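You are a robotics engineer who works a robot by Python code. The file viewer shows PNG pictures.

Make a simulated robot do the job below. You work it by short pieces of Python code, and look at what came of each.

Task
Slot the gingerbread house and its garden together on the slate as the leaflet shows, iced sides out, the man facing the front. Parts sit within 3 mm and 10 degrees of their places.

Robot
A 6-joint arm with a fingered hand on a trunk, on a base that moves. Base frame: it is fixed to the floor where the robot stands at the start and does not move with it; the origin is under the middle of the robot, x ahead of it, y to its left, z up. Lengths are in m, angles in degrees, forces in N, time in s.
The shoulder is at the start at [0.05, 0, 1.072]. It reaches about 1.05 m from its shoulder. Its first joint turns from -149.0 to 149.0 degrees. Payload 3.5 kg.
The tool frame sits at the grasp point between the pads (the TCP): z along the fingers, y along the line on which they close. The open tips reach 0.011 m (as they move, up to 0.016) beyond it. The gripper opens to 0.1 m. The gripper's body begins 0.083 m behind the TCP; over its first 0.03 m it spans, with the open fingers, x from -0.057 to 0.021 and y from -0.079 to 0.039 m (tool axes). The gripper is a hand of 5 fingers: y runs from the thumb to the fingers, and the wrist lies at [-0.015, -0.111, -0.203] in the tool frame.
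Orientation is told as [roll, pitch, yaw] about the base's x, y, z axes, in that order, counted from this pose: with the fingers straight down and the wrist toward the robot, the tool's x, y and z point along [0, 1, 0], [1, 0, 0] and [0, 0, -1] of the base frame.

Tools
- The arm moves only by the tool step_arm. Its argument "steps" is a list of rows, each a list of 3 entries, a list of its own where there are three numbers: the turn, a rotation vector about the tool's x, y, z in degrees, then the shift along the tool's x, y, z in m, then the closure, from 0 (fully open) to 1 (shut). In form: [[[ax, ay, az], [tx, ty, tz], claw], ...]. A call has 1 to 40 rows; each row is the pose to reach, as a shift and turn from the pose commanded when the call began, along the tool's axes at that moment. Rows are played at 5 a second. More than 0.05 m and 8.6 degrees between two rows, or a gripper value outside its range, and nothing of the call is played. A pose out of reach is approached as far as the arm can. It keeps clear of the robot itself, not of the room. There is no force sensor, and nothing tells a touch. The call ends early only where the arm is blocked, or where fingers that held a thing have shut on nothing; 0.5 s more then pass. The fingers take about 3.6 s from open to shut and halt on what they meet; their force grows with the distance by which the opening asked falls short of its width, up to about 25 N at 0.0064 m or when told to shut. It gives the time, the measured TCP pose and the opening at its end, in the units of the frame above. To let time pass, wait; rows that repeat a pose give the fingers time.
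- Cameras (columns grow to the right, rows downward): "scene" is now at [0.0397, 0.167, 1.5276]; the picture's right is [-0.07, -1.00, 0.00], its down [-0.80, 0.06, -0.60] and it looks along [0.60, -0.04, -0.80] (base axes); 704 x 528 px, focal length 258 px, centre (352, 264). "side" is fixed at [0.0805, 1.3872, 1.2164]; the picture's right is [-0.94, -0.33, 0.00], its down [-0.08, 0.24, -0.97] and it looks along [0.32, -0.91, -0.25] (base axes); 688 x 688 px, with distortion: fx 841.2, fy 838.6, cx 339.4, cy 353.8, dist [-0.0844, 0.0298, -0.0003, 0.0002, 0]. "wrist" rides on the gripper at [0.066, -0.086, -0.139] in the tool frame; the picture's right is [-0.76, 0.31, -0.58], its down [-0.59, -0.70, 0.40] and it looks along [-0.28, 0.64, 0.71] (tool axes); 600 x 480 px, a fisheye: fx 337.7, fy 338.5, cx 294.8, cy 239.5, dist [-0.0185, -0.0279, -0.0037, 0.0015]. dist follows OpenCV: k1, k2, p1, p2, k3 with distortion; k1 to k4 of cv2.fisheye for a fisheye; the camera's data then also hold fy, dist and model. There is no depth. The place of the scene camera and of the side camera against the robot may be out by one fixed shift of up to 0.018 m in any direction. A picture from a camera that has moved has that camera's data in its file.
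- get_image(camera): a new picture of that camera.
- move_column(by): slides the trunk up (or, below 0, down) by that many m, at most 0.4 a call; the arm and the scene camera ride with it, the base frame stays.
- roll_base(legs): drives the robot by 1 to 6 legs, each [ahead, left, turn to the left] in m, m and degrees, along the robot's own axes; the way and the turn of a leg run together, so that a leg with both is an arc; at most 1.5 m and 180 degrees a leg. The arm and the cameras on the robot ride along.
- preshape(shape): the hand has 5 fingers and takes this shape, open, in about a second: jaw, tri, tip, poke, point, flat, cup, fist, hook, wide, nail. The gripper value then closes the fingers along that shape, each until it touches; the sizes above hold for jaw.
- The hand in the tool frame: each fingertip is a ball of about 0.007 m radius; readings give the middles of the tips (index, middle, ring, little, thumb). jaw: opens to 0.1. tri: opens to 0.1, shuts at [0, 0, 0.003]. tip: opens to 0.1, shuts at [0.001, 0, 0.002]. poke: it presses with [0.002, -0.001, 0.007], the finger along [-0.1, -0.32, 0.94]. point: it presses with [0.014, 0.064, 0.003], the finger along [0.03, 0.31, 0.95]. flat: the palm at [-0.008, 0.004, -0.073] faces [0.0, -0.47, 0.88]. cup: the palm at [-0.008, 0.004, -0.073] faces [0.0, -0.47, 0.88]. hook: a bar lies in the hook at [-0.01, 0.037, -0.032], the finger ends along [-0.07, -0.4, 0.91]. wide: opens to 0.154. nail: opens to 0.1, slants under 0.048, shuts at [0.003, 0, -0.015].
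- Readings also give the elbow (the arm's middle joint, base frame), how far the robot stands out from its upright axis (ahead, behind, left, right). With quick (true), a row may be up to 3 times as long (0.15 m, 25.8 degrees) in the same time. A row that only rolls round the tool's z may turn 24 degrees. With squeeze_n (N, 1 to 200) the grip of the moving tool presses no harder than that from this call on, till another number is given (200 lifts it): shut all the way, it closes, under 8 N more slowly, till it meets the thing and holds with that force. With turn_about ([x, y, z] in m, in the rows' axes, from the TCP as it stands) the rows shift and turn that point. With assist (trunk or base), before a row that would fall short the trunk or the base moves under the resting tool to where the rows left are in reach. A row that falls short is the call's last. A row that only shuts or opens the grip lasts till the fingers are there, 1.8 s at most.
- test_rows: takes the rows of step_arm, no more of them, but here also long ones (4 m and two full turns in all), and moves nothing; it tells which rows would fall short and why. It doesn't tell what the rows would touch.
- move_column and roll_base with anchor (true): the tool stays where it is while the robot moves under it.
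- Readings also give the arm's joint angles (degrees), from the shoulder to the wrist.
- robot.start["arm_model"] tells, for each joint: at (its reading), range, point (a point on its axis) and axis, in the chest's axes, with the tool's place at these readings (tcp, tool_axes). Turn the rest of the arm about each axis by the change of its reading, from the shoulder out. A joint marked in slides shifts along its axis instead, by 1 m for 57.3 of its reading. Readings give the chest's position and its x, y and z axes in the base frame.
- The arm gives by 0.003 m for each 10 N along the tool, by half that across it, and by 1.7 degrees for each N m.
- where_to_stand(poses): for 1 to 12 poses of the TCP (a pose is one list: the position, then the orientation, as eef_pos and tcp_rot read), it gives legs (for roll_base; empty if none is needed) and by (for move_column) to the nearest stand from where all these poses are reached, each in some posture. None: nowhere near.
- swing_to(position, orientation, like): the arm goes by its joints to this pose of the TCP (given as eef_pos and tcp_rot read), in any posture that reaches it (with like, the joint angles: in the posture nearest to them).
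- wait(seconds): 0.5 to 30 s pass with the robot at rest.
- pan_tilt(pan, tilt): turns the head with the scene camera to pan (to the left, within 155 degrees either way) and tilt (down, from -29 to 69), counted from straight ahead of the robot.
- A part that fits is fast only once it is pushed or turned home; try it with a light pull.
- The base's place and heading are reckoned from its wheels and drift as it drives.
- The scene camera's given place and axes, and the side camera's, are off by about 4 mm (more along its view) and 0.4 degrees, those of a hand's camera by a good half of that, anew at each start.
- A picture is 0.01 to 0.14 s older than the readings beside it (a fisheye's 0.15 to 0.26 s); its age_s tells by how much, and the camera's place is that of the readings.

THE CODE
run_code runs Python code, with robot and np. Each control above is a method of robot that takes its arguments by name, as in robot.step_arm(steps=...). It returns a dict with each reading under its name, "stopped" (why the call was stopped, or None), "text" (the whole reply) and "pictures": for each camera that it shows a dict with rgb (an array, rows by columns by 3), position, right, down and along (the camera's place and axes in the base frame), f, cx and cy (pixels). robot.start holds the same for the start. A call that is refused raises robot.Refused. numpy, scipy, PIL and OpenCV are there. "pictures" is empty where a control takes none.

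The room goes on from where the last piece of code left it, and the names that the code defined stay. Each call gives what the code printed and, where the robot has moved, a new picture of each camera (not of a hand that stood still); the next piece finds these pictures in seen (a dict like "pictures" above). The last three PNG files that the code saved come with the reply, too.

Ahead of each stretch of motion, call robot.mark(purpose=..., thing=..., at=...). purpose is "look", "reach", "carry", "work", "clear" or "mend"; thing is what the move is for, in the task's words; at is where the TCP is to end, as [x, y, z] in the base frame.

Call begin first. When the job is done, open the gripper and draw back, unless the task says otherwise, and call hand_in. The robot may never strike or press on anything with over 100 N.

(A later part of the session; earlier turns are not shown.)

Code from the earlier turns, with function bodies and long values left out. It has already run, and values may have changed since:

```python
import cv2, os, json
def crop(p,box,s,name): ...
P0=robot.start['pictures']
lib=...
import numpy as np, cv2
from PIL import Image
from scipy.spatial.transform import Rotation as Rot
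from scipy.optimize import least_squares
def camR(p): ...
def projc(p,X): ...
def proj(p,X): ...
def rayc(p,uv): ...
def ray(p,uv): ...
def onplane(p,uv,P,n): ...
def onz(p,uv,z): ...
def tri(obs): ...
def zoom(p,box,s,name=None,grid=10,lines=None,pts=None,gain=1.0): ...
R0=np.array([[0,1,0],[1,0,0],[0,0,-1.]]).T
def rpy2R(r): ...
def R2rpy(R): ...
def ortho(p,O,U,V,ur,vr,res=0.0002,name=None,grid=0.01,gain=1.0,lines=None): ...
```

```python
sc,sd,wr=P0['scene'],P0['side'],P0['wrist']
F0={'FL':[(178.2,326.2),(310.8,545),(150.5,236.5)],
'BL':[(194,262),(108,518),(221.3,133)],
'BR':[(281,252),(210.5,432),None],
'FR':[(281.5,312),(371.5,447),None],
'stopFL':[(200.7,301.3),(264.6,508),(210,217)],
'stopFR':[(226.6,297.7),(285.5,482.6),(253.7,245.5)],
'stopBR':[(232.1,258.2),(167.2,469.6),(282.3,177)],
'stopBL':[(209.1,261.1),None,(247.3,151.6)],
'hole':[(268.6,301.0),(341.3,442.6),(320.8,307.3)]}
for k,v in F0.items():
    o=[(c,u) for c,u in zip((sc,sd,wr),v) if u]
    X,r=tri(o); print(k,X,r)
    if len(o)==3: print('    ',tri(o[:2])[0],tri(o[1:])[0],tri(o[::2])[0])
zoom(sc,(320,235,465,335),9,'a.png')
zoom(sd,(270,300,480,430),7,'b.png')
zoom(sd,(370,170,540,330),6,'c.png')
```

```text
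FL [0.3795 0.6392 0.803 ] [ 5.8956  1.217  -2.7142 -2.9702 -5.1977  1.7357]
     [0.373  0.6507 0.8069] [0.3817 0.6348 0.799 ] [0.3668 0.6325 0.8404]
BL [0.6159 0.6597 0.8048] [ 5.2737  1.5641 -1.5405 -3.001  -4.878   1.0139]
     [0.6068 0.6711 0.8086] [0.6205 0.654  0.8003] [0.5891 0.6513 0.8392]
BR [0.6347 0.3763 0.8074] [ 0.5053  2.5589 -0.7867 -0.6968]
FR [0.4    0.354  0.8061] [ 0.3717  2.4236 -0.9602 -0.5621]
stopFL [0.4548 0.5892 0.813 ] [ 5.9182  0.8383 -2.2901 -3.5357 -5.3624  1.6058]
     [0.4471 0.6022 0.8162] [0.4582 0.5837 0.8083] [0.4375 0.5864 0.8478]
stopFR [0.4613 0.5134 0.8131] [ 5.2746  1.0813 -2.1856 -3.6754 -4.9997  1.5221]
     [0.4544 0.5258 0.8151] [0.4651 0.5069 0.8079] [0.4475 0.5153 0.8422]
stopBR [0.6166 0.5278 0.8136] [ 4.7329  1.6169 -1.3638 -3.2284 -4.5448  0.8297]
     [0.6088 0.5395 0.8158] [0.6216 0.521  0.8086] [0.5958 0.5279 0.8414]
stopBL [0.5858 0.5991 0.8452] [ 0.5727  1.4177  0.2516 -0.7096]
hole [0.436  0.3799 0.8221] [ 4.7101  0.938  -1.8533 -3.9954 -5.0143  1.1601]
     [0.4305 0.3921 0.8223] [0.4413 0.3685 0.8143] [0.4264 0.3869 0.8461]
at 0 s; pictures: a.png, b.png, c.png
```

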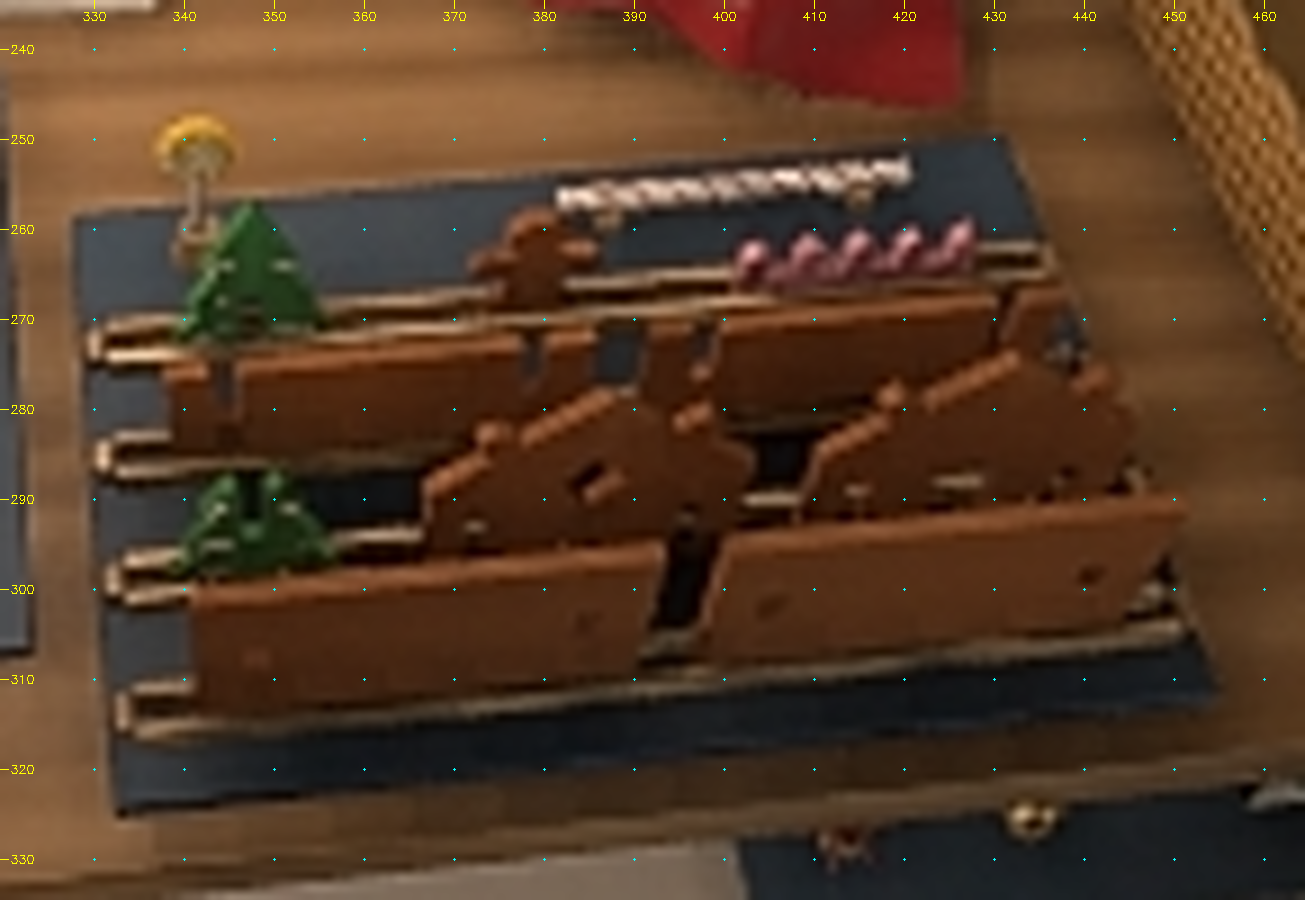

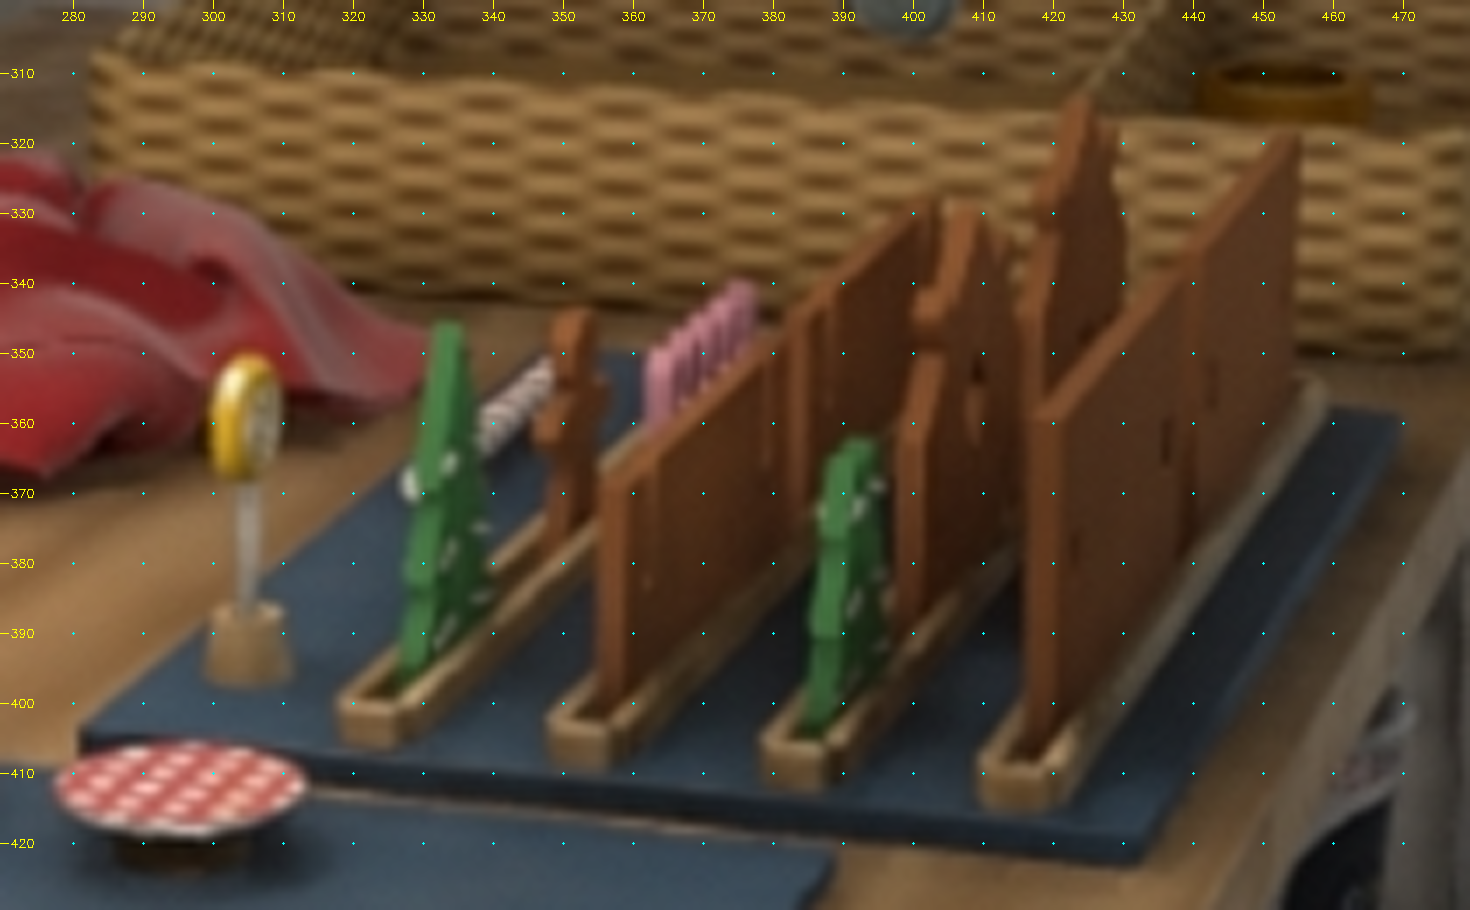

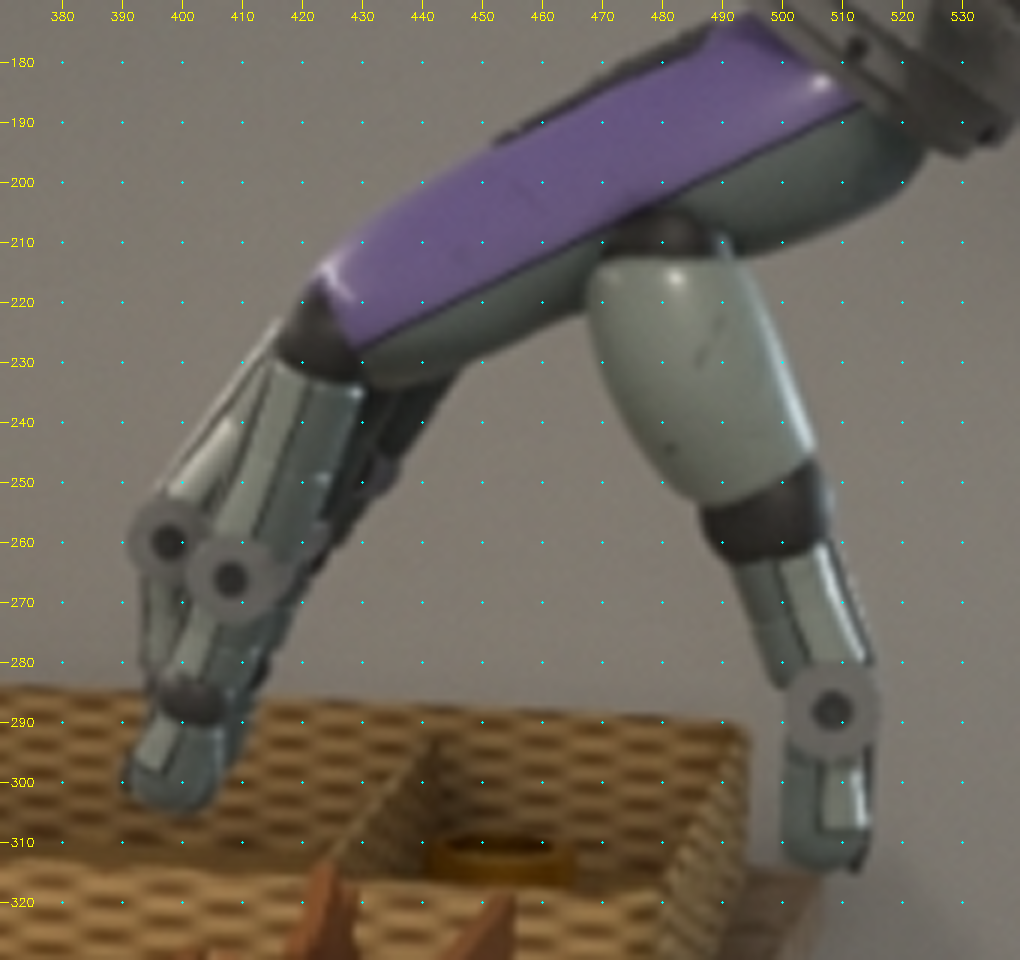

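```python
def adj(p,d):
    """camera with a correction d: shift (base), rotation vector (base)"""
    q=dict(p); R=Rot.from_rotvec(d[3:6]).as_matrix()@camR(p)
    q['position']=p['position']+d[:3]; q['right'],q['down'],q['along']=R.T; return q
F1=dict(F0)
F1.update({'rackFL':[(332.5,324.5),(432,418.5),None],'rackBL':[(327.5,258.5),(281,403.8),None],'rackFR':[(455,311.5),(470,359),None],
'treeB':[(347.2,257.5),(333.5,345.7),None],'man':[(378.7,258.3),(351.8,344),None],'g1':[(388.5,278),(407.3,328.8),None],'g2':[(432,274),(423.5,313.5),None],
'roof1L':[(340.4,300.7),(418.6,358.8),None],'roof2R':[(451,290.5),(453.5,318.8),None],'wall1L':[(337.6,276.2),(357,368.3),None],'wall2R':[(437.5,267),(402.5,327.8),None],
'lolli':[(341.2,251),(304.8,359),None],'matFL':[(291.2,309.5),(373.5,443),None],'matBL':[(292.7,243.7),(201,424),None]})
keys=list(F1)
X0=np.array([tri([(c,u) for c,u in zip((sc,sd,wr),F1[k]) if u])[0] for k in keys])
tp=np.array(robot.start['eef_pos']); ft=np.array(robot.start['fingertips'])@R0.T+tp
def res(v):
    s=v[:3]; a=v[3:9].copy(); b=v[9:15].copy(); w=v[15:21]; X=v[21:].reshape(-1,3)
    r=[s/0.01,a[:3]/0.004,a[3:]/0.005,b[:3]/0.004,b[3:]/0.005,w[:3]/0.002,w[3:]/0.003]
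    a[:3]+=s;b[:3]+=s
    cs=[adj(sc,a),adj(sd,b),adj(wr,w)]
    for k,x in zip(keys,X):
        for c,u in zip(cs,F1[k]):
            if u: r.append((proj(c,x)[0]-u)/0.5)
    r.append((proj(cs[1],ft[4])[0]-[507.5,308])/1); r.append((proj(cs[1],ft[0])[0]-[398,298])/1)
    r.append((X[1:4,2]-X[0,2])/0.0003)
    return np.concatenate(r)
o=least_squares(res,np.r_[np.zeros(21),X0.ravel()],x_scale=0.001)
print(o.cost,o.x[:21])
v=o.x; X=v[21:].reshape(-1,3)
for k,x in zip(keys,X): print(k,x)
dsc=v[3:9]+np.r_[v[:3],0,0,0]; dsd=v[9:15]+np.r_[v[:3],0,0,0]
sc1,sd1,wr1=adj(sc,dsc),adj(sd,dsd),adj(wr,v[15:21])
# leaflet
LTR=tri([(sc1,(332.5,149.2)),(sd1,(146,236.2)),(wr1,(497.5,169.2))]);LBL=tri([(sc1,(224.5,239.7)),(wr1,(275,135))]);LBR=tri([(sc1,(336.7,235)),(sd1,(229,394))]);LTL=tri([(sc1,(204.3,152.3)),(wr1,(375.3,29.2))])
print(LTR,LBL,LBR,LTL)
U=LBR[0]-LBL[0];U[2]=0;U/=np.linalg.norm(U);V=LTR[0]-LBR[0];V-=U*(U@V);V/=np.linalg.norm(V)
ortho(sd1,LBR[0],U,V,(-0.38,0.01),(-0.01,0.31),0.00028,'a.png',grid=0)
```

```text
9.533218147312281 [ 0.0098 -0.0098  0.0055  0.0003 -0.0021 -0.0024 -0.0047  0.0065 -0.0009  0.0013  0.0005  0.0033 -0.0017  0.0028  0.0008  0.0018  0.0008  0.0007  0.0007
 -0.0019  0.0009]
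FL [0.3846 0.6356 0.8128]
BL [0.6209 0.6555 0.8128]
BR [0.6473 0.3612 0.8128]
FR [0.4111 0.3387 0.8128]
stopFL [0.4597 0.5862 0.8215]
stopFR [0.4663 0.5107 0.8211]
stopBR [0.6219 0.5243 0.821 ]
stopBL [0.6139 0.5996 0.8226]
hole [0.4419 0.3768 0.8288]
rackFL [0.3622 0.1857 0.8107]
rackBL [0.6077 0.1965 0.8106]
rackFR [ 0.3766 -0.1894  0.8106]
treeB [0.5419 0.1305 0.8971]
man [0.5451 0.0292 0.8767]
g1 [0.4492 0.0167 0.9086]
g2 [ 0.4528 -0.1115  0.9104]
roof1L [0.3927 0.1583 0.8956]
roof2R [ 0.4052 -0.1585  0.8942]
wall1L [0.4907 0.1633 0.8723]
wall2R [ 0.5035 -0.1528  0.8706]
lolli [0.5857 0.1475 0.8751]
matFL [0.4173 0.3105 0.8082]
matBL [0.6842 0.3227 0.8085]
(array([0.8672, 0.1584, 1.066 ]), array([-0.0686,  0.0206, -0.0656, -0.0696, -0.0286,  0.1466])) (array([0.7229, 0.5771, 0.8069]), array([ 0.1362,  0.2915,  0.0541, -0.1711])) (array([0.7197, 0.1598, 0.8048]), array([ 0.1195,  0.6134, -0.2051, -0.1908])) (array([0.8733, 0.5752, 1.0659]), array([ 0.0333,  0.0372,  0.0091, -0.0404]))
at 0 s; pictures: a.png
```

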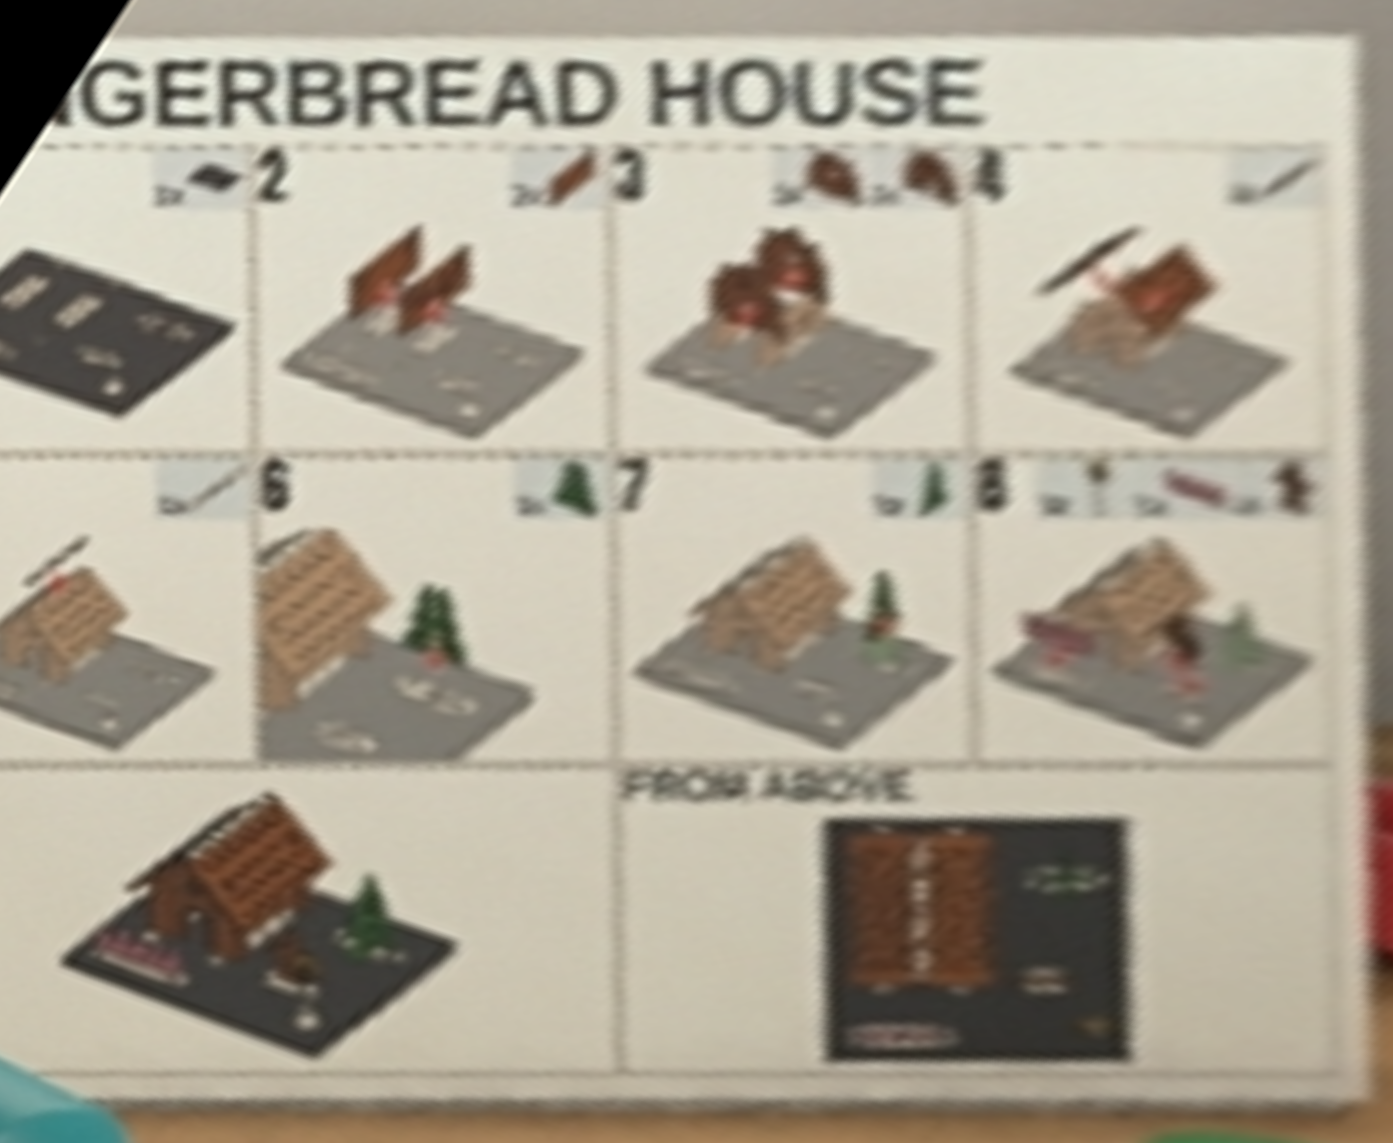

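```python
AM=robot.start['arm_model']
q0=np.array(AM['at']);QR=np.array(AM['range']);AP=np.array(AM['point']);AA=np.array(AM['axis'])
TA=np.array(AM['tool_axes']).T
def fk(q,links=False):
    R=np.eye(3);t=np.zeros(3);L=[]
    for i in range(7):
        d=np.radians(q[i]-q0[i])
        if i==2: L.append((R,t)); continue
        a=AA[i]/np.linalg.norm(AA[i])
        if i==3: Ri=np.eye(3);ti=a*d
        else: Ri=Rot.from_rotvec(a*d).as_matrix();ti=AP[i]-Ri@AP[i]
        t=R@ti+t;R=R@Ri;L.append((R,t))
    if links: return L
    return R@np.array(AM['tcp'])+t,R@TA
Wt=TA.T@(AP[5]-np.array(AM['tcp'])); Ht=TA.T@AA[6]
print('wrist centre in tool',Wt,'axis',Ht,np.linalg.norm(AP[5]-AP[1]))
L0=np.linalg.norm(AP[5]-AP[1])-np.radians(q0[3]); print(L0,L0+np.radians(19))
p_,Rz_=fk(np.array([0,90,0,0,0,0,0.])); print(p_,Rz_,Rz_@Ht)
Lk=fk(np.array([0,90,0,0,0,0,0.]),True); print([Lk[i][0]@AA[i] for i in (0,1,4,5,6)])
print(robot.where_to_stand(poses=[[0.49,0.09,0.865,0,0,0],[0.54,0.59,0.865,0,0,95],[0.45,-0.11,0.9,0,0,0],[0.49,0.55,0.9,0,0,180]])['text'])
```

```text
wrist centre in tool [-0.0149 -0.1112 -0.203 ] axis [0.     0.6018 0.7986] 0.5708839023829626
0.48012678127925745 0.8117393391581801
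[ 0.7594  0.0131 -0.0333] [[-0.      0.6021  0.7984]
 [ 1.     -0.0014  0.0011]
 [ 0.0017  0.7984 -0.6021]] [ 1.      0.     -0.0003]
[array([-0.0003,  0.0019, -1.    ]), array([ 0.0001, -1.    , -0.0018]), array([ 1.0001,  0.    , -0.0003]), array([-0.    , -1.    , -0.0019]), array([ 1.    ,  0.    , -0.0003])]
legs: None
by: None
at 0 s; pictures: scene, wrist, side
```

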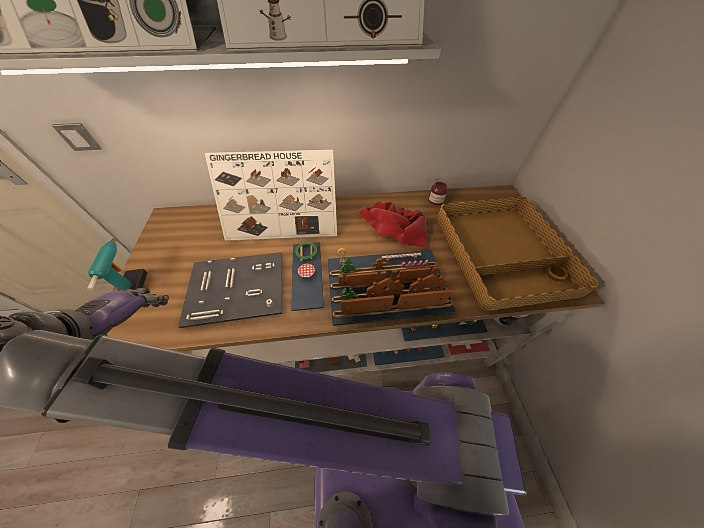

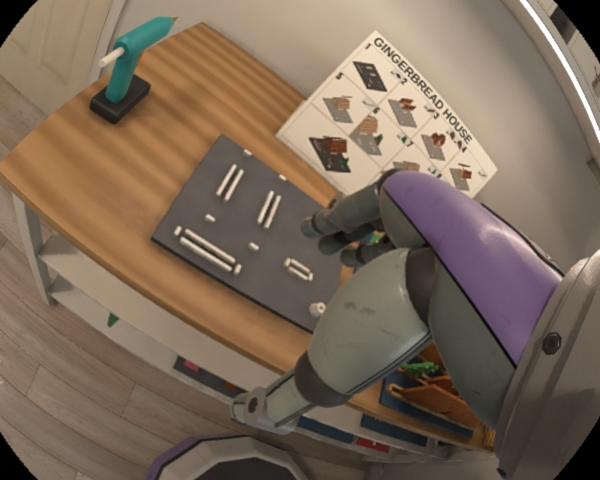

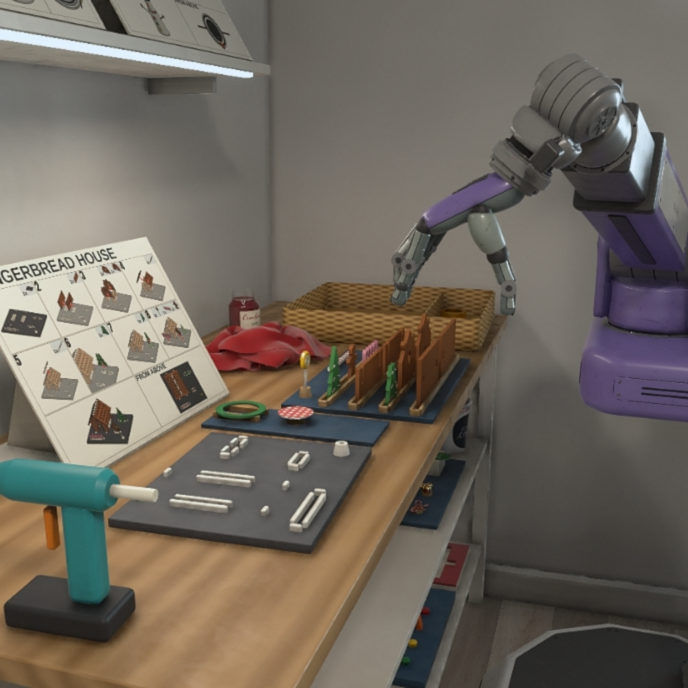

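```python
RZ0=np.array([[0,Ht[1],Ht[2]],[1,0,0],[0,Ht[2],-Ht[1]]]);u_,s_,v_=np.linalg.svd(RZ0);RZ0=u_@v_
def rot(ax,deg):
    a={'x':[1,0,0],'y':[0,1,0],'z':[0,0,1]}[ax] if isinstance(ax,str) else np.array(ax)/np.linalg.norm(ax)
    return Rot.from_rotvec(np.array(a,float)*np.radians(deg)).as_matrix()
def ik(p,R,sh,head=0):
    w=rot('z',-head)@(p+R@Wt-sh); d=np.linalg.norm(w); az=np.degrees(np.arctan2(w[1],w[0])); el=np.degrees(np.arcsin(w[2]/d))
    M=(rot('z',az+head)@rot('y',-el)).T@R@RZ0.T
    a,b,c=Rot.from_matrix(M).as_euler('XYX',degrees=True)
    return np.array([-az,90+el,0,np.degrees(d-L0),a,-b,c])
print(ik(tp,R0,np.array([0.0513,0,1.0719])))
def Rg(yaw,lean=0,tilt=0):
    """lean>0: wrist moves to the index side; tilt>0: the fingers' side of the plate turns up"""
    return rot('z',yaw)@rot('y',-tilt)@rot('x',-lean)@R0
print(Rg(0,30)@Wt)
A=np.array
def jobs():
    J={}
    J['wallL']=[[(A([.50,-.078,.86]),Rg(2,l)),(A([.537,.593,.86]),Rg(95,l))] for l in (0,)]
    J['wallR']=[[(A([.493,.089,.86]),Rg(2,l)),(A([.544,.5175,.86]),Rg(-85,l))] for l in (0,)]
    J['gB']=[[(A([.449,.017,.89]),Rg(2,l)),(A([.595,.56,.89]),Rg(5,l))] for l in (0,)]
    J['gF']=[[(A([.453,-.11,.89]),Rg(2,l)),(A([.486,.55,.89]),Rg(185,l)),(A([.486,.55,.97]),Rg(185,l))] for l in (0,10,20,30)]
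    J['roofR']=[[(A([.40,-.085,.88]),Rg(2,l)),(A([.54,.54,.90]),Rg(-85,l,45))] for l in (0,)]
    J['roofL']=[[(A([.393,.15,.875]),Rg(2,l)),(A([.475,.565,.90]),Rg(95,l,45))] for l in (45,)]
    J['ridge']=[[(A([.59,-.06,.83]),Rg(2,0)),(A([.54,.555,.92]),Rg(y,0))] for y in (95,-85)]
    J['treeA']=[[(A([.445,.125,.86]),Rg(2,0)),(A([.59,.41,.86]),Rg(5,0))]]
    J['treeB']=[[(A([.542,.13,.88]),Rg(2,0)),(A([.59,.41,.88]),Rg(y,0))] for y in (95,-85)]
    J['man']=[[(A([.545,.03,.87]),Rg(2,l)),(A([.49,.43,.87]),Rg(185,l)),(A([.49,.43,.95]),Rg(185,l))] for l in (0,10,20,30)]
    J['fence']=[[(A([.55,-.09,.84]),Rg(2,0)),(A([.415,.56,.84]),Rg(5,0))]]
    return J
J=jobs()
def marg(p,R,sh):
    w=p+R@Wt-sh;d=np.linalg.norm(w); b=np.degrees(np.arccos(w@(R@Ht)/d))
    return min((d-L0)*1000,(L0+0.3316-d)*1000,(115-b)*5)
best=[]
for x in np.arange(-0.35,0.02,0.01):
  for y in np.arange(-0.1,0.8,0.02):
    for z in (1.07,1.14,1.21):
      sh=A([x+.05,y,z]); m={k:max(min(marg(p,R,sh) for p,R in opt) for opt in v) for k,v in J.items()}
      best.append((sum(min(v,25) for v in m.values()),x,y,z,m))
best.sort(key=lambda t:-t[0])
for b in best[:6]: print(np.round(b[:4],2),{k:round(v) for k,v in b[4].items()})
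sh=A([best[0][1]+.05,best[0][2],best[0][3]])
for k,v in J.items():
    for opt in v: print(k,[np.round(ik(p,R,sh)[[0,1,3,4,5,6]]) for p,R in opt])
```

```text
[-78.9405 109.9499   0.       5.2514 -36.7802 -99.4377  69.2592]
[-0.1112  0.0886  0.1833]
[99.27 -0.2   0.36  1.21] {'wallL': 75, 'wallR': 76, 'gB': 139, 'gF': -33, 'roofR': 5, 'roofL': -9, 'ridge': 24, 'treeA': 86, 'treeB': 68, 'man': -38, 'fence': 36}
[99.07 -0.19  0.36  1.21] {'wallL': 84, 'wallR': 85, 'gB': 131, 'gF': -33, 'roofR': 13, 'roofL': -18, 'ridge': 32, 'treeA': 78, 'treeB': 77, 'man': -38, 'fence': 27}
[97.91 -0.2   0.38  1.21] {'wallL': 77, 'wallR': 83, 'gB': 147, 'gF': -37, 'roofR': 15, 'roofL': -5, 'ridge': 13, 'treeA': 95, 'treeB': 72, 'man': -38, 'fence': 28}
[96.81 -0.19  0.38  1.21] {'wallL': 84, 'wallR': 92, 'gB': 143, 'gF': -36, 'roofR': 19, 'roofL': -14, 'ridge': 21, 'treeA': 87, 'treeB': 81, 'man': -38, 'fence': 20}
[91.39 -0.21  0.36  1.21] {'wallL': 65, 'wallR': 67, 'gB': 133, 'gF': -34, 'roofR': -3, 'roofL': 0, 'ridge': 16, 'treeA': 95, 'treeB': 58, 'man': -39, 'fence': 33}
[91.29 -0.21  0.34  1.21] {'wallL': 61, 'wallR': 60, 'gB': 127, 'gF': -30, 'roofR': -13, 'roofL': -3, 'ridge': 27, 'treeA': 86, 'treeB': 54, 'man': -38, 'fence': 45}
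wallL [array([ 40.,  78.,  14.,  30., -53., -55.]), array([-10.,  78.,  15.,  38., -78., -93.])]
wallR [array([ 29.,  76.,   8.,  25., -46., -43.]), array([-22.,  78.,  15., -35., -91., 110.])]
gB [array([ 37.,  79.,   8.,  28., -52., -51.]), array([-15.,  80.,  11.,  -9., -44.,  15.])]
gF [array([ 45.,  80.,  13.,  31., -57., -59.]), array([ -16.,   81.,   17.,    7., -118., -168.]), array([ -16.,   87.,   17.,    8., -123., -167.])]
gF [array([ 43.,  80.,  11.,  25., -49., -60.]), array([ -13.,   81.,   17.,   15., -117., -172.]), array([ -13.,   87.,   17.,   16., -122., -171.])]
gF [array([ 41.,  79.,  10.,  18., -41., -59.]), array([ -11.,   81.,   17.,   22., -116., -177.]), array([ -11.,   87.,   16.,   23., -122., -175.])]
gF [array([ 38.,  78.,   9.,   9., -32., -56.]), array([  -8.,   80.,   17.,   29., -116.,  178.]), array([  -8.,   86.,   16.,   31., -122., -179.])]
roofR [array([ 47.,  79.,  10.,  33., -57., -61.]), array([ -31.,   72.,   19.,  -73., -112.,  113.])]
roofL [array([ 11.,  67.,  -1., -59., -29.,  15.]), array([  -1.,   61.,    6.,  107.,  -65., -153.])]
ridge [array([ 35.,  77.,  18.,  28., -50., -50.]), array([ -7.,  83.,  14.,  37., -83., -93.])]
ridge [array([ 35.,  77.,  18.,  28., -50., -50.]), array([-25.,  83.,  15., -35., -96., 110.])]
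treeA [array([ 28.,  75.,   5.,  25., -45., -43.]), array([ -2.,  77.,  10.,   3., -40.,  -4.])]
treeB [array([ 23.,  79.,   9.,  21., -46., -35.]), array([   4.,   81.,   17.,   36.,  -88., -103.])]
treeB [array([ 23.,  79.,   9.,  21., -46., -35.]), array([-13.,  80.,  15., -37., -87., 102.])]
man [array([ 31.,  79.,  12.,  26., -49., -45.]), array([  -7.,   80.,   16.,    1., -117., -178.]), array([  -7.,   86.,   16.,    2., -123., -177.])]
man [array([ 28.,  78.,  11.,  16., -42., -42.]), array([  -4.,   80.,   16.,    9., -117.,  177.]), array([  -4.,   86.,   16.,    9., -123.,  179.])]
man [array([ 26.,  77.,  10.,   4., -36., -36.]), array([  -2.,   79.,   17.,   16., -118.,  173.]), array([  -2.,   85.,   16.,   17., -123.,  174.])]
man [array([ 23.,  76.,  10., -12., -31., -27.]), array([   1.,   78.,   17.,   23., -119.,  168.]), array([   1.,   84.,   16.,   24., -124.,  171.])]
fence [array([ 38.,  77.,  17.,  30., -52., -54.]), array([-21.,  71.,   2., -16., -36.,  26.])]
at 0 s; pictures: none, as the robot has not moved
```

```python
LOG=[]   # every reading with its pictures
def keep(r,tag):
    LOG.append(dict(r,tag=tag)); return r
keep(robot.start,'start')
print('glue gun',tri([(sd1,(157,495)),(wr1,(104,63)),(sc1,(89,288))]),tri([(sd1,(134,592)),(wr1,(114,116))]))
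robot.mark(purpose='look',thing='the floor behind the robot',at=list(robot.start['eef_pos']))
r=keep(robot.pan_tilt(pan=140,tilt=62),'behind'); print(r['text'],list(r['pictures']))
```

```text
glue gun (array([0.4523, 0.8168, 0.936 ]), array([-0.9521, -1.3807, -2.2331,  0.8558,  1.956 ,  0.2572])) (array([0.4945, 0.7982, 0.8238]), array([-0.0095, -0.0089, -0.0116,  0.0174]))
clock: 2.7
eef_pos: [0.2652, 0.5424, 1.0643]
tcp_rot: [-0.1, 0.0, 0.0]
finger_gap: 0.0998
shape: jaw
fingertips: [[0.0057, 0.0553, 0.0003], [-0.0106, 0.057, 0.0043], [-0.0278, 0.0578, 0.0], [-0.0428, 0.0529, -0.021], [0.0, -0.0578, 0.0028]]
joint angles: [-78.8, 110.1, 0.0, 5.2, -36.8, -99.5, 69.0]
elbow: [0.1374, 0.435, 1.2324]
trunk travel left (down, up): [-0.567, 0.143]
robot x, y, heading: [0.001, 0.0005, -0.0]
stands out: [0.336, 0.31, 0.628, 0.31]
chest position: [0.001, 0.0014, 1.0716]
chest axes: [[1.0, 0.0, 0.0003], [0.0, 1.0, -0.0019], [-0.0003, 0.0019, 1.0]]
head pan, tilt: [140.0, 62.1] []
at 3 s; pictures: scene, wrist, side
```

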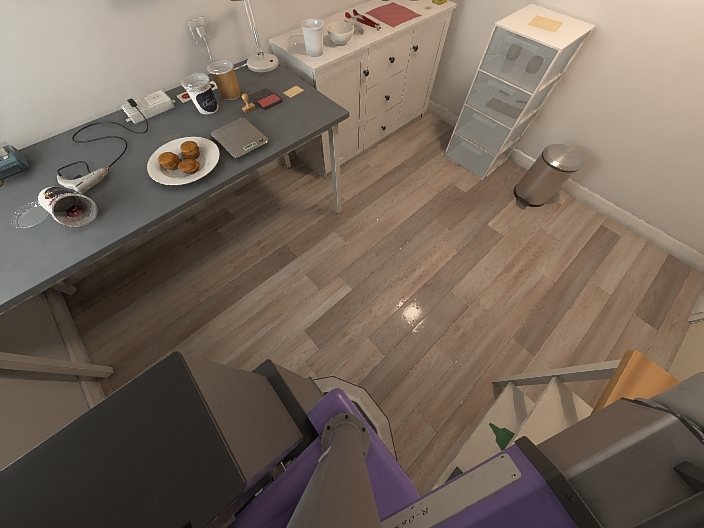

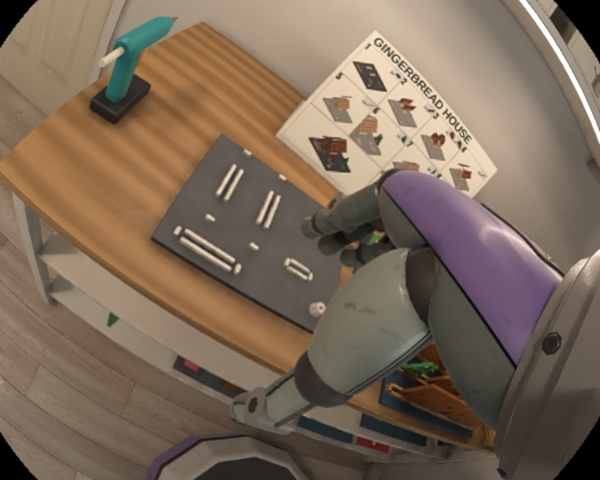

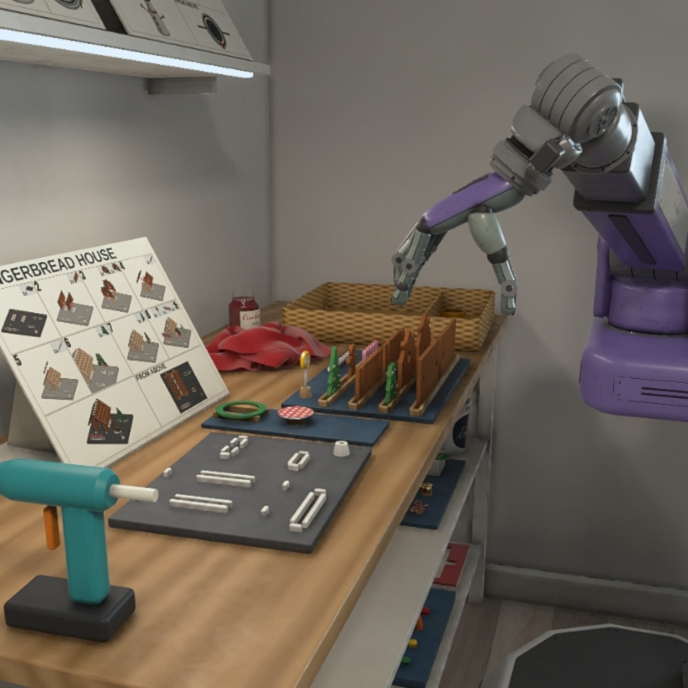

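```python
print(onz(seen['scene'],[(0,310),(348,113)],0.75),onz(seen['scene'],[(338,212),(110,372)],0))
J=jobs()
J['gF']=[[(A([.453,-.10,.89]),Rg(2,l)),(A([.453,-.10,.99]),Rg(2,l)),(A([.486,.54,.89]),Rg(185,l)),(A([.486,.54,.96]),Rg(185,l))] for l in (20,30)]
J['roofR']=[[(A([.40,-.10,.88]),Rg(2,l)),(A([.52,.54,.90]),Rg(-85,l,45))] for l in (-30,-45)]
J['gB'][0].append((A([.449,.017,.99]),Rg(2,0)))
J['wallR'][0].append((A([.493,.089,.96]),Rg(2,0)))
for ks in (['wallL','wallR','gB','gF'],['wallL','wallR','gB','gF','roofR'],['roofR','roofL','ridge','treeA','treeB'],['man','fence']):
  best=[]
  for x in np.arange(-0.35,0.02,0.01):
    for y in np.arange(-0.1,0.8,0.01):
      sh=A([x+.05,y,1.21]); m={k:max(min(marg(p,R,sh) for p,R in opt) for opt in J[k]) for k in ks}
      best.append((min(m.values()),x,y,m))
  best.sort(key=lambda t:-t[0])
  for b in best[:3]: print(np.round(b[:3],2),{k:round(v) for k,v in b[3].items()})
g=robot.get_image(camera='wrist'); print(g.keys(),list(g['pictures']))
```

```text
[[-0.985  -0.4506  0.75  ]
 [-1.0579  0.9973  0.75  ]] [[-1.1163  0.9345  0.    ]
 [-1.0543 -0.703   0.    ]]
[ 7.41 -0.17  0.17] {'wallL': 47, 'wallR': 12, 'gB': 10, 'gF': 7}
[ 6.27 -0.17  0.16] {'wallL': 43, 'wallR': 6, 'gB': 6, 'gF': 9}
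[ 5.44 -0.17  0.18] {'wallL': 51, 'wallR': 18, 'gB': 13, 'gF': 5}
[ 7.41 -0.17  0.17] {'wallL': 47, 'wallR': 12, 'gB': 10, 'gF': 7, 'roofR': 45}
[ 6.27 -0.17  0.16] {'wallL': 43, 'wallR': 6, 'gB': 6, 'gF': 9, 'roofR': 38}
[ 5.44 -0.17  0.18] {'wallL': 51, 'wallR': 18, 'gB': 13, 'gF': 5, 'roofR': 51}
[17.55 -0.24  0.31] {'roofR': 49, 'roofL': 22, 'ridge': 18, 'treeA': 101, 'treeB': 18}
[14.85 -0.24  0.3 ] {'roofR': 47, 'roofL': 21, 'ridge': 22, 'treeA': 98, 'treeB': 15}
[14.23 -0.23  0.33] {'roofR': 68, 'roofL': 14, 'ridge': 16, 'treeA': 100, 'treeB': 32}
[34.75 -0.1  -0.03] {'man': 35, 'fence': 43}
[34.4  -0.1  -0.02] {'man': 34, 'fence': 45}
[34.   -0.09 -0.02] {'man': 34, 'fence': 35}
dict_keys(['stopped', 'text', 'taken', 'pictures']) ['wrist']
at 3 s; pictures: none, as the robot has not moved
```

```python
def snap(r,tag):
    global CUR
    r=dict(r); pics=dict(r.get('pictures') or {})
    for c in ('wrist','side','scene'):
        pics[c]=robot.get_image(camera=c)['pictures'][c]
    r['pictures']=pics; r['tag']=tag; LOG.append(r); CUR=r
    print('#%d'%(len(LOG)-1),tag,'t',r['clock'],'stopped',r['stopped'],r['eef_pos'],r['tcp_rot'],'gap',r['finger_gap'],'q',r['joint angles'])
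    return r
robot.mark(purpose='reach',thing='a stand that reaches the rack and the slate',at=[0.09,0.712,1.064])
robot.pan_tilt(pan=-4,tilt=50)
r=robot.roll_base(legs=[[-0.176,0.17,0]]); print(r['stopped'])
r=robot.move_column(by=0.14,anchor=True); r=snap(r,'stand1'); print(r['text'])
```

```text
None
#2 stand1 t 10.3 stopped None [0.0865, 0.719, 1.0636] [-0.1, 0.0, 0.1] gap 0.0998 q [-78.8, 95.8, 0.0, 3.4, -36.2, -88.0, 77.6]
clock: 10.3
eef_pos: [0.0865, 0.719, 1.0636]
tcp_rot: [-0.1, 0.0, 0.1]
finger_gap: 0.0998
shape: jaw
fingertips: [[0.0057, 0.0553, 0.0003], [-0.0106, 0.057, 0.0043], [-0.0278, 0.0578, 0.0], [-0.0428, 0.0529, -0.021], [0.0, -0.0578, 0.0028]]
joint angles: [-78.8, 95.8, 0.0, 3.4, -36.2, -88.0, 77.6]
elbow: [-0.0429, 0.6025, 1.2587]
trunk travel left (down, up): [-0.707, 0.003]
robot x, y, heading: [-0.1768, 0.1739, 0.3]
stands out: [0.336, 0.334, 0.628, 0.31]
chest position: [-0.1787, 0.177, 1.2125]
chest axes: [[1.0, 0.0026, 0.0003], [-0.0026, 1.0, -0.0019], [-0.0003, 0.0019, 1.0]]
head pan, tilt: [-3.9, 50.1]
at 10 s; pictures: scene, wrist, side
```

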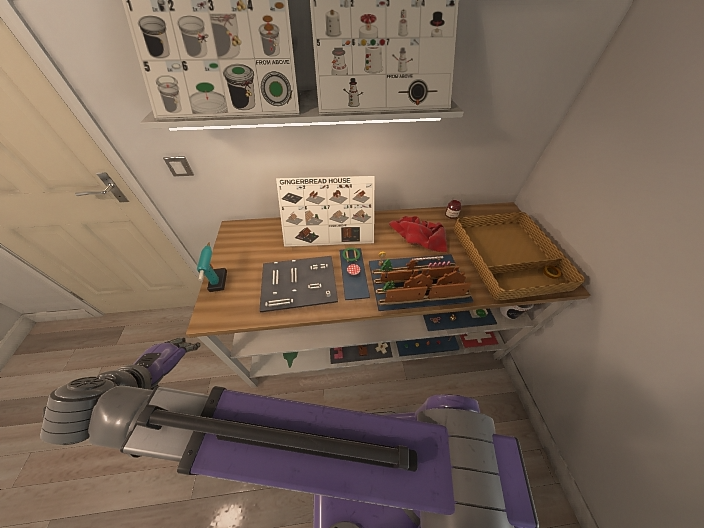

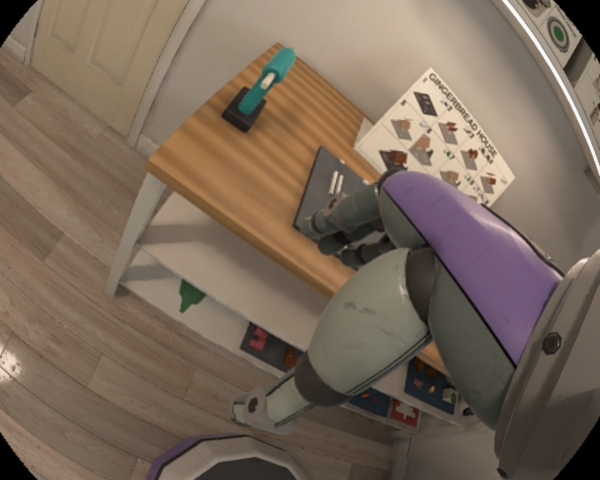

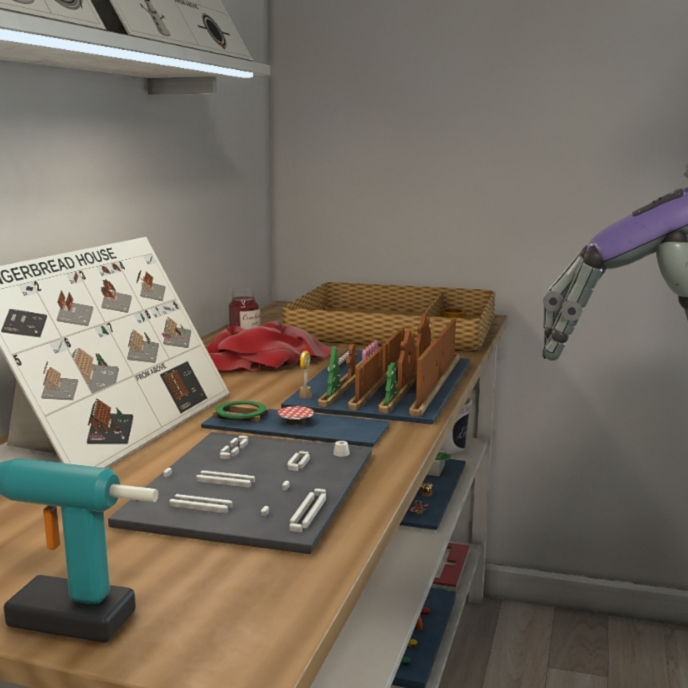

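```python
from scipy.spatial.transform import Slerp
def meas(r): return A(r['eef_pos'],float),rpy2R(r['tcp_rot'])
CMD=list(meas(CUR)); CLAW=0.0
def shoulder(r=None):
    r=r or CUR; C=A(r['chest axes']).T; return A(r['chest position'])+C@AP[1], np.degrees(np.arctan2(C[1,0],C[0,0]))
def plan(wps,blend=1.5):
    """wps: (p,R,step m/row[,claw[,deg/row]]) -> list of (p,R,claw), corners rounded over `blend` rows"""
    ps=[CMD[0]];Rs=[CMD[1]];cs=[CLAW];ts=[0.]
    for w in wps:
        p=A(w[0],float);R=Rs[-1] if w[1] is None else w[1];v=w[2];c=w[3] if len(w)>3 and w[3] is not None else cs[-1];wv=w[4] if len(w)>4 else 7.5
        ang=np.degrees(Rot.from_matrix(R@Rs[-1].T).magnitude())
        ts.append(ts[-1]+max(np.linalg.norm(p-ps[-1])/v,ang/wv,abs(c-cs[-1])/0.06,0.3));ps.append(p);Rs.append(R);cs.append(c)
    ts=A(ts);ps=A(ps);sl=Slerp(ts,Rot.from_matrix(A(Rs)));T=ts[-1]+blend;n=max(1,int(np.ceil(T-1e-6)));out=[]
    for i in range(1,n+1):
        tt=np.clip(T*i/n-np.linspace(0,blend,9),0,ts[-1])
        out.append((A([np.interp(tt,ts,ps[:,k]).mean() for k in range(3)]),sl(tt).mean().as_matrix(),float(np.interp(tt,ts,cs).mean())))
    return out
def torows(pl):
    p0,R0_=CMD
    return [[[round(float(x),4) for x in np.degrees(Rot.from_matrix(R0_.T@R).as_rotvec())],[round(float(x),6) for x in R0_.T@(p-p0)],round(min(1,max(0,c)),4)] for p,R,c in pl]
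def check(pl,show=True):
    sh,h=shoulder(); Q=A([ik(p,R,sh,h) for p,R,c in pl])
    if show: print('rows',len(pl),'slide %.1f..%.1f'%(Q[:,3].min(),Q[:,3].max()),'j4 %.0f..%.0f'%(Q[:,4].min(),Q[:,4].max()),'j5 %.0f..%.0f'%(Q[:,5].min(),Q[:,5].max()),'j6 %.0f..%.0f'%(Q[:,6].min(),Q[:,6].max()))
    return bool(np.all((Q>=QR[:,0])&(Q<=QR[:,1])))
def play(pl,tag,**kw):
    global CLAW
    assert check(pl),'joint limit'
    for i in range(0,len(pl),40):
        part=pl[i:i+40]; r=robot.step_arm(steps=torows(part),**kw)
        CLAW=part[-1][2]; e=A(r['eef_pos'])-part[-1][0]
        if r['stopped'] or np.linalg.norm(e)>0.008:
            print('!!',r['text']); CMD[:]=meas(r); snap(r,tag); raise RuntimeError('stopped')
        CMD[:]=part[-1][:2]
    r=snap(r,tag); r['cmd']=(CMD[0].copy(),CMD[1].copy()); r['claw']=CLAW
    print('   meas-cmd mm',np.round(e*1000,1),'deg',np.round(np.degrees(Rot.from_matrix(meas(r)[1]@CMD[1].T).as_rotvec()),2))
    return r
def go(wps,tag,blend=1.5,**kw): return play(plan(wps,blend),tag,**kw)
def grip(c,tag,n=1,**kw):
    r=play([(CMD[0],CMD[1],c)]*n,tag,**kw); print('   tips',r['fingertips']); return r
def mark(purpose,thing,at): robot.mark(purpose=purpose,thing=thing,at=[round(float(x),4) for x in at])
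mark('reach','first side wall',[0.493,0.089,0.92])
r=robot.preshape(shape='tri'); print(r['fingertips'])
r=go([([0.42,0.56,0.96],Rg(2),0.045,0.75)],'way1'); print(r['text'])
```

```text
[[0.0086, 0.0548, 0.0], [-0.0089, 0.0575, 0.0046], [-0.024, -0.0165, -0.0346], [-0.0351, -0.015, -0.0406], [0.0, -0.0578, 0.0028]]
rows 14 slide 2.4..5.3 j4 -36..-26 j5 -87..-57 j6 47..77
#3 way1 t 15.2 stopped None [0.419, 0.5573, 0.9615] [0.1, 0.0, 1.9] gap 0.0256 q [-39.6, 85.1, 0.0, 5.1, -25.9, -57.0, 46.5]
   meas-cmd mm [-1.  -2.7  1.5] deg [ 0.1  0.  -0.1]
clock: 15.2
eef_pos: [0.419, 0.5573, 0.9615]
tcp_rot: [0.1, 0.0, 1.9]
finger_gap: 0.0256
shape: tri
fingertips: [[0.0081, 0.0195, 0.0032], [-0.0086, 0.0199, 0.0038], [-0.0236, -0.0162, -0.041], [-0.0334, -0.0163, -0.0484], [-0.0002, -0.0193, 0.003]]
joint angles: [-39.6, 85.1, 0.0, 5.1, -25.9, -57.0, 46.5]
elbow: [0.2328, 0.4738, 1.1725]
joints allow a turn about the tool's z of: [100.0, -170.0]
trunk travel left (down, up): [-0.707, 0.003]
robot x, y, heading: [-0.1768, 0.1739, 0.3]
stands out: [0.654, 0.334, 0.463, 0.31]
chest position: [-0.1776, 0.1752, 1.2132]
chest axes: [[1.0, 0.0026, -0.0005], [-0.0026, 1.0, -0.0015], [0.0005, 0.0015, 1.0]]
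head pan, tilt: [-3.9, 50.1]
at 15 s; pictures: scene, wrist, side
```

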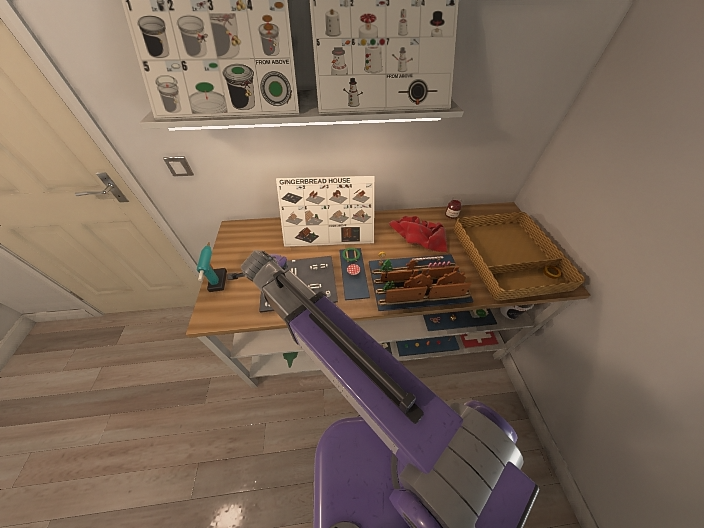

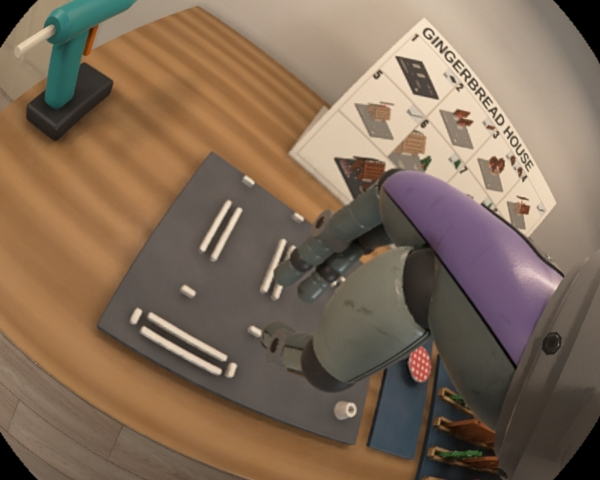

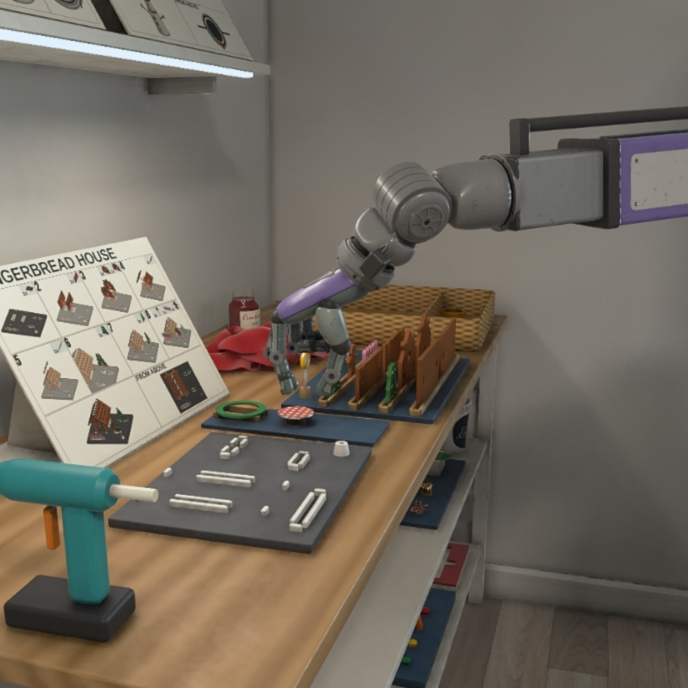

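```python
def sync(k=1.0):
    p,R=meas(CUR); CMD[0]=CMD[0]+k*(p-CMD[0]); CMD[1]=Rot.from_rotvec(0.5*k*Rot.from_matrix(R@CMD[1].T).as_rotvec()).as_matrix()@CMD[1]
sync()
r=go([([0.53,0.39,0.935],Rg(2),0.045)],'way2'); sync()
zoom(r['pictures']['wrist'],(0,0,600,480),2,'a.png',grid=50)
r=go([([0.53,0.25,0.935],Rg(2),0.045)],'way3'); sync()
zoom(r['pictures']['wrist'],(0,0,600,480),2,'b.png',grid=50)
r=go([([0.494,0.088,0.925],Rg(2),0.045)],'overwall1'); sync()
zoom(r['pictures']['wrist'],(0,0,600,480),2,'c.png',grid=50)
```

```text
rows 7 slide 5.0..6.1 j4 -26..-14 j5 -57..-48 j6 24..46
#4 way2 t 17.0 stopped None [0.5319, 0.3906, 0.9354] [0.1, 0.1, 2.1] gap 0.0256 q [-19.4, 82.8, 0.0, 6.1, -13.9, -47.9, 23.7]
   meas-cmd mm [1.9 0.6 0.4] deg [0.1 0.1 0.1]
rows 5 slide 4.3..5.9 j4 -13..-3 j5 -48..-45 j6 6..23
#5 way3 t 18.5 stopped None [0.529, 0.2505, 0.936] [0.1, 0.0, 2.1] gap 0.0256 q [-5.7, 82.3, 0.0, 4.2, -2.9, -45.4, 5.2]
   meas-cmd mm [-1.   0.5  1. ] deg [0.1 0.  0.1]
rows 6 slide 2.8..4.0 j4 -2..11 j5 -45..-45 j6 -19..4
#6 overwall1 t 20.2 stopped None [0.4925, 0.0894, 0.9245] [0.1, 0.0, 2.1] gap 0.0256 q [11.8, 80.8, 0.0, 2.7, 11.9, -45.2, -19.4]
   meas-cmd mm [-1.5  1.4 -0.5] deg [0.1 0.  0.1]
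at 20 s; pictures: scene, wrist, side, a.png, b.png, c.png
```

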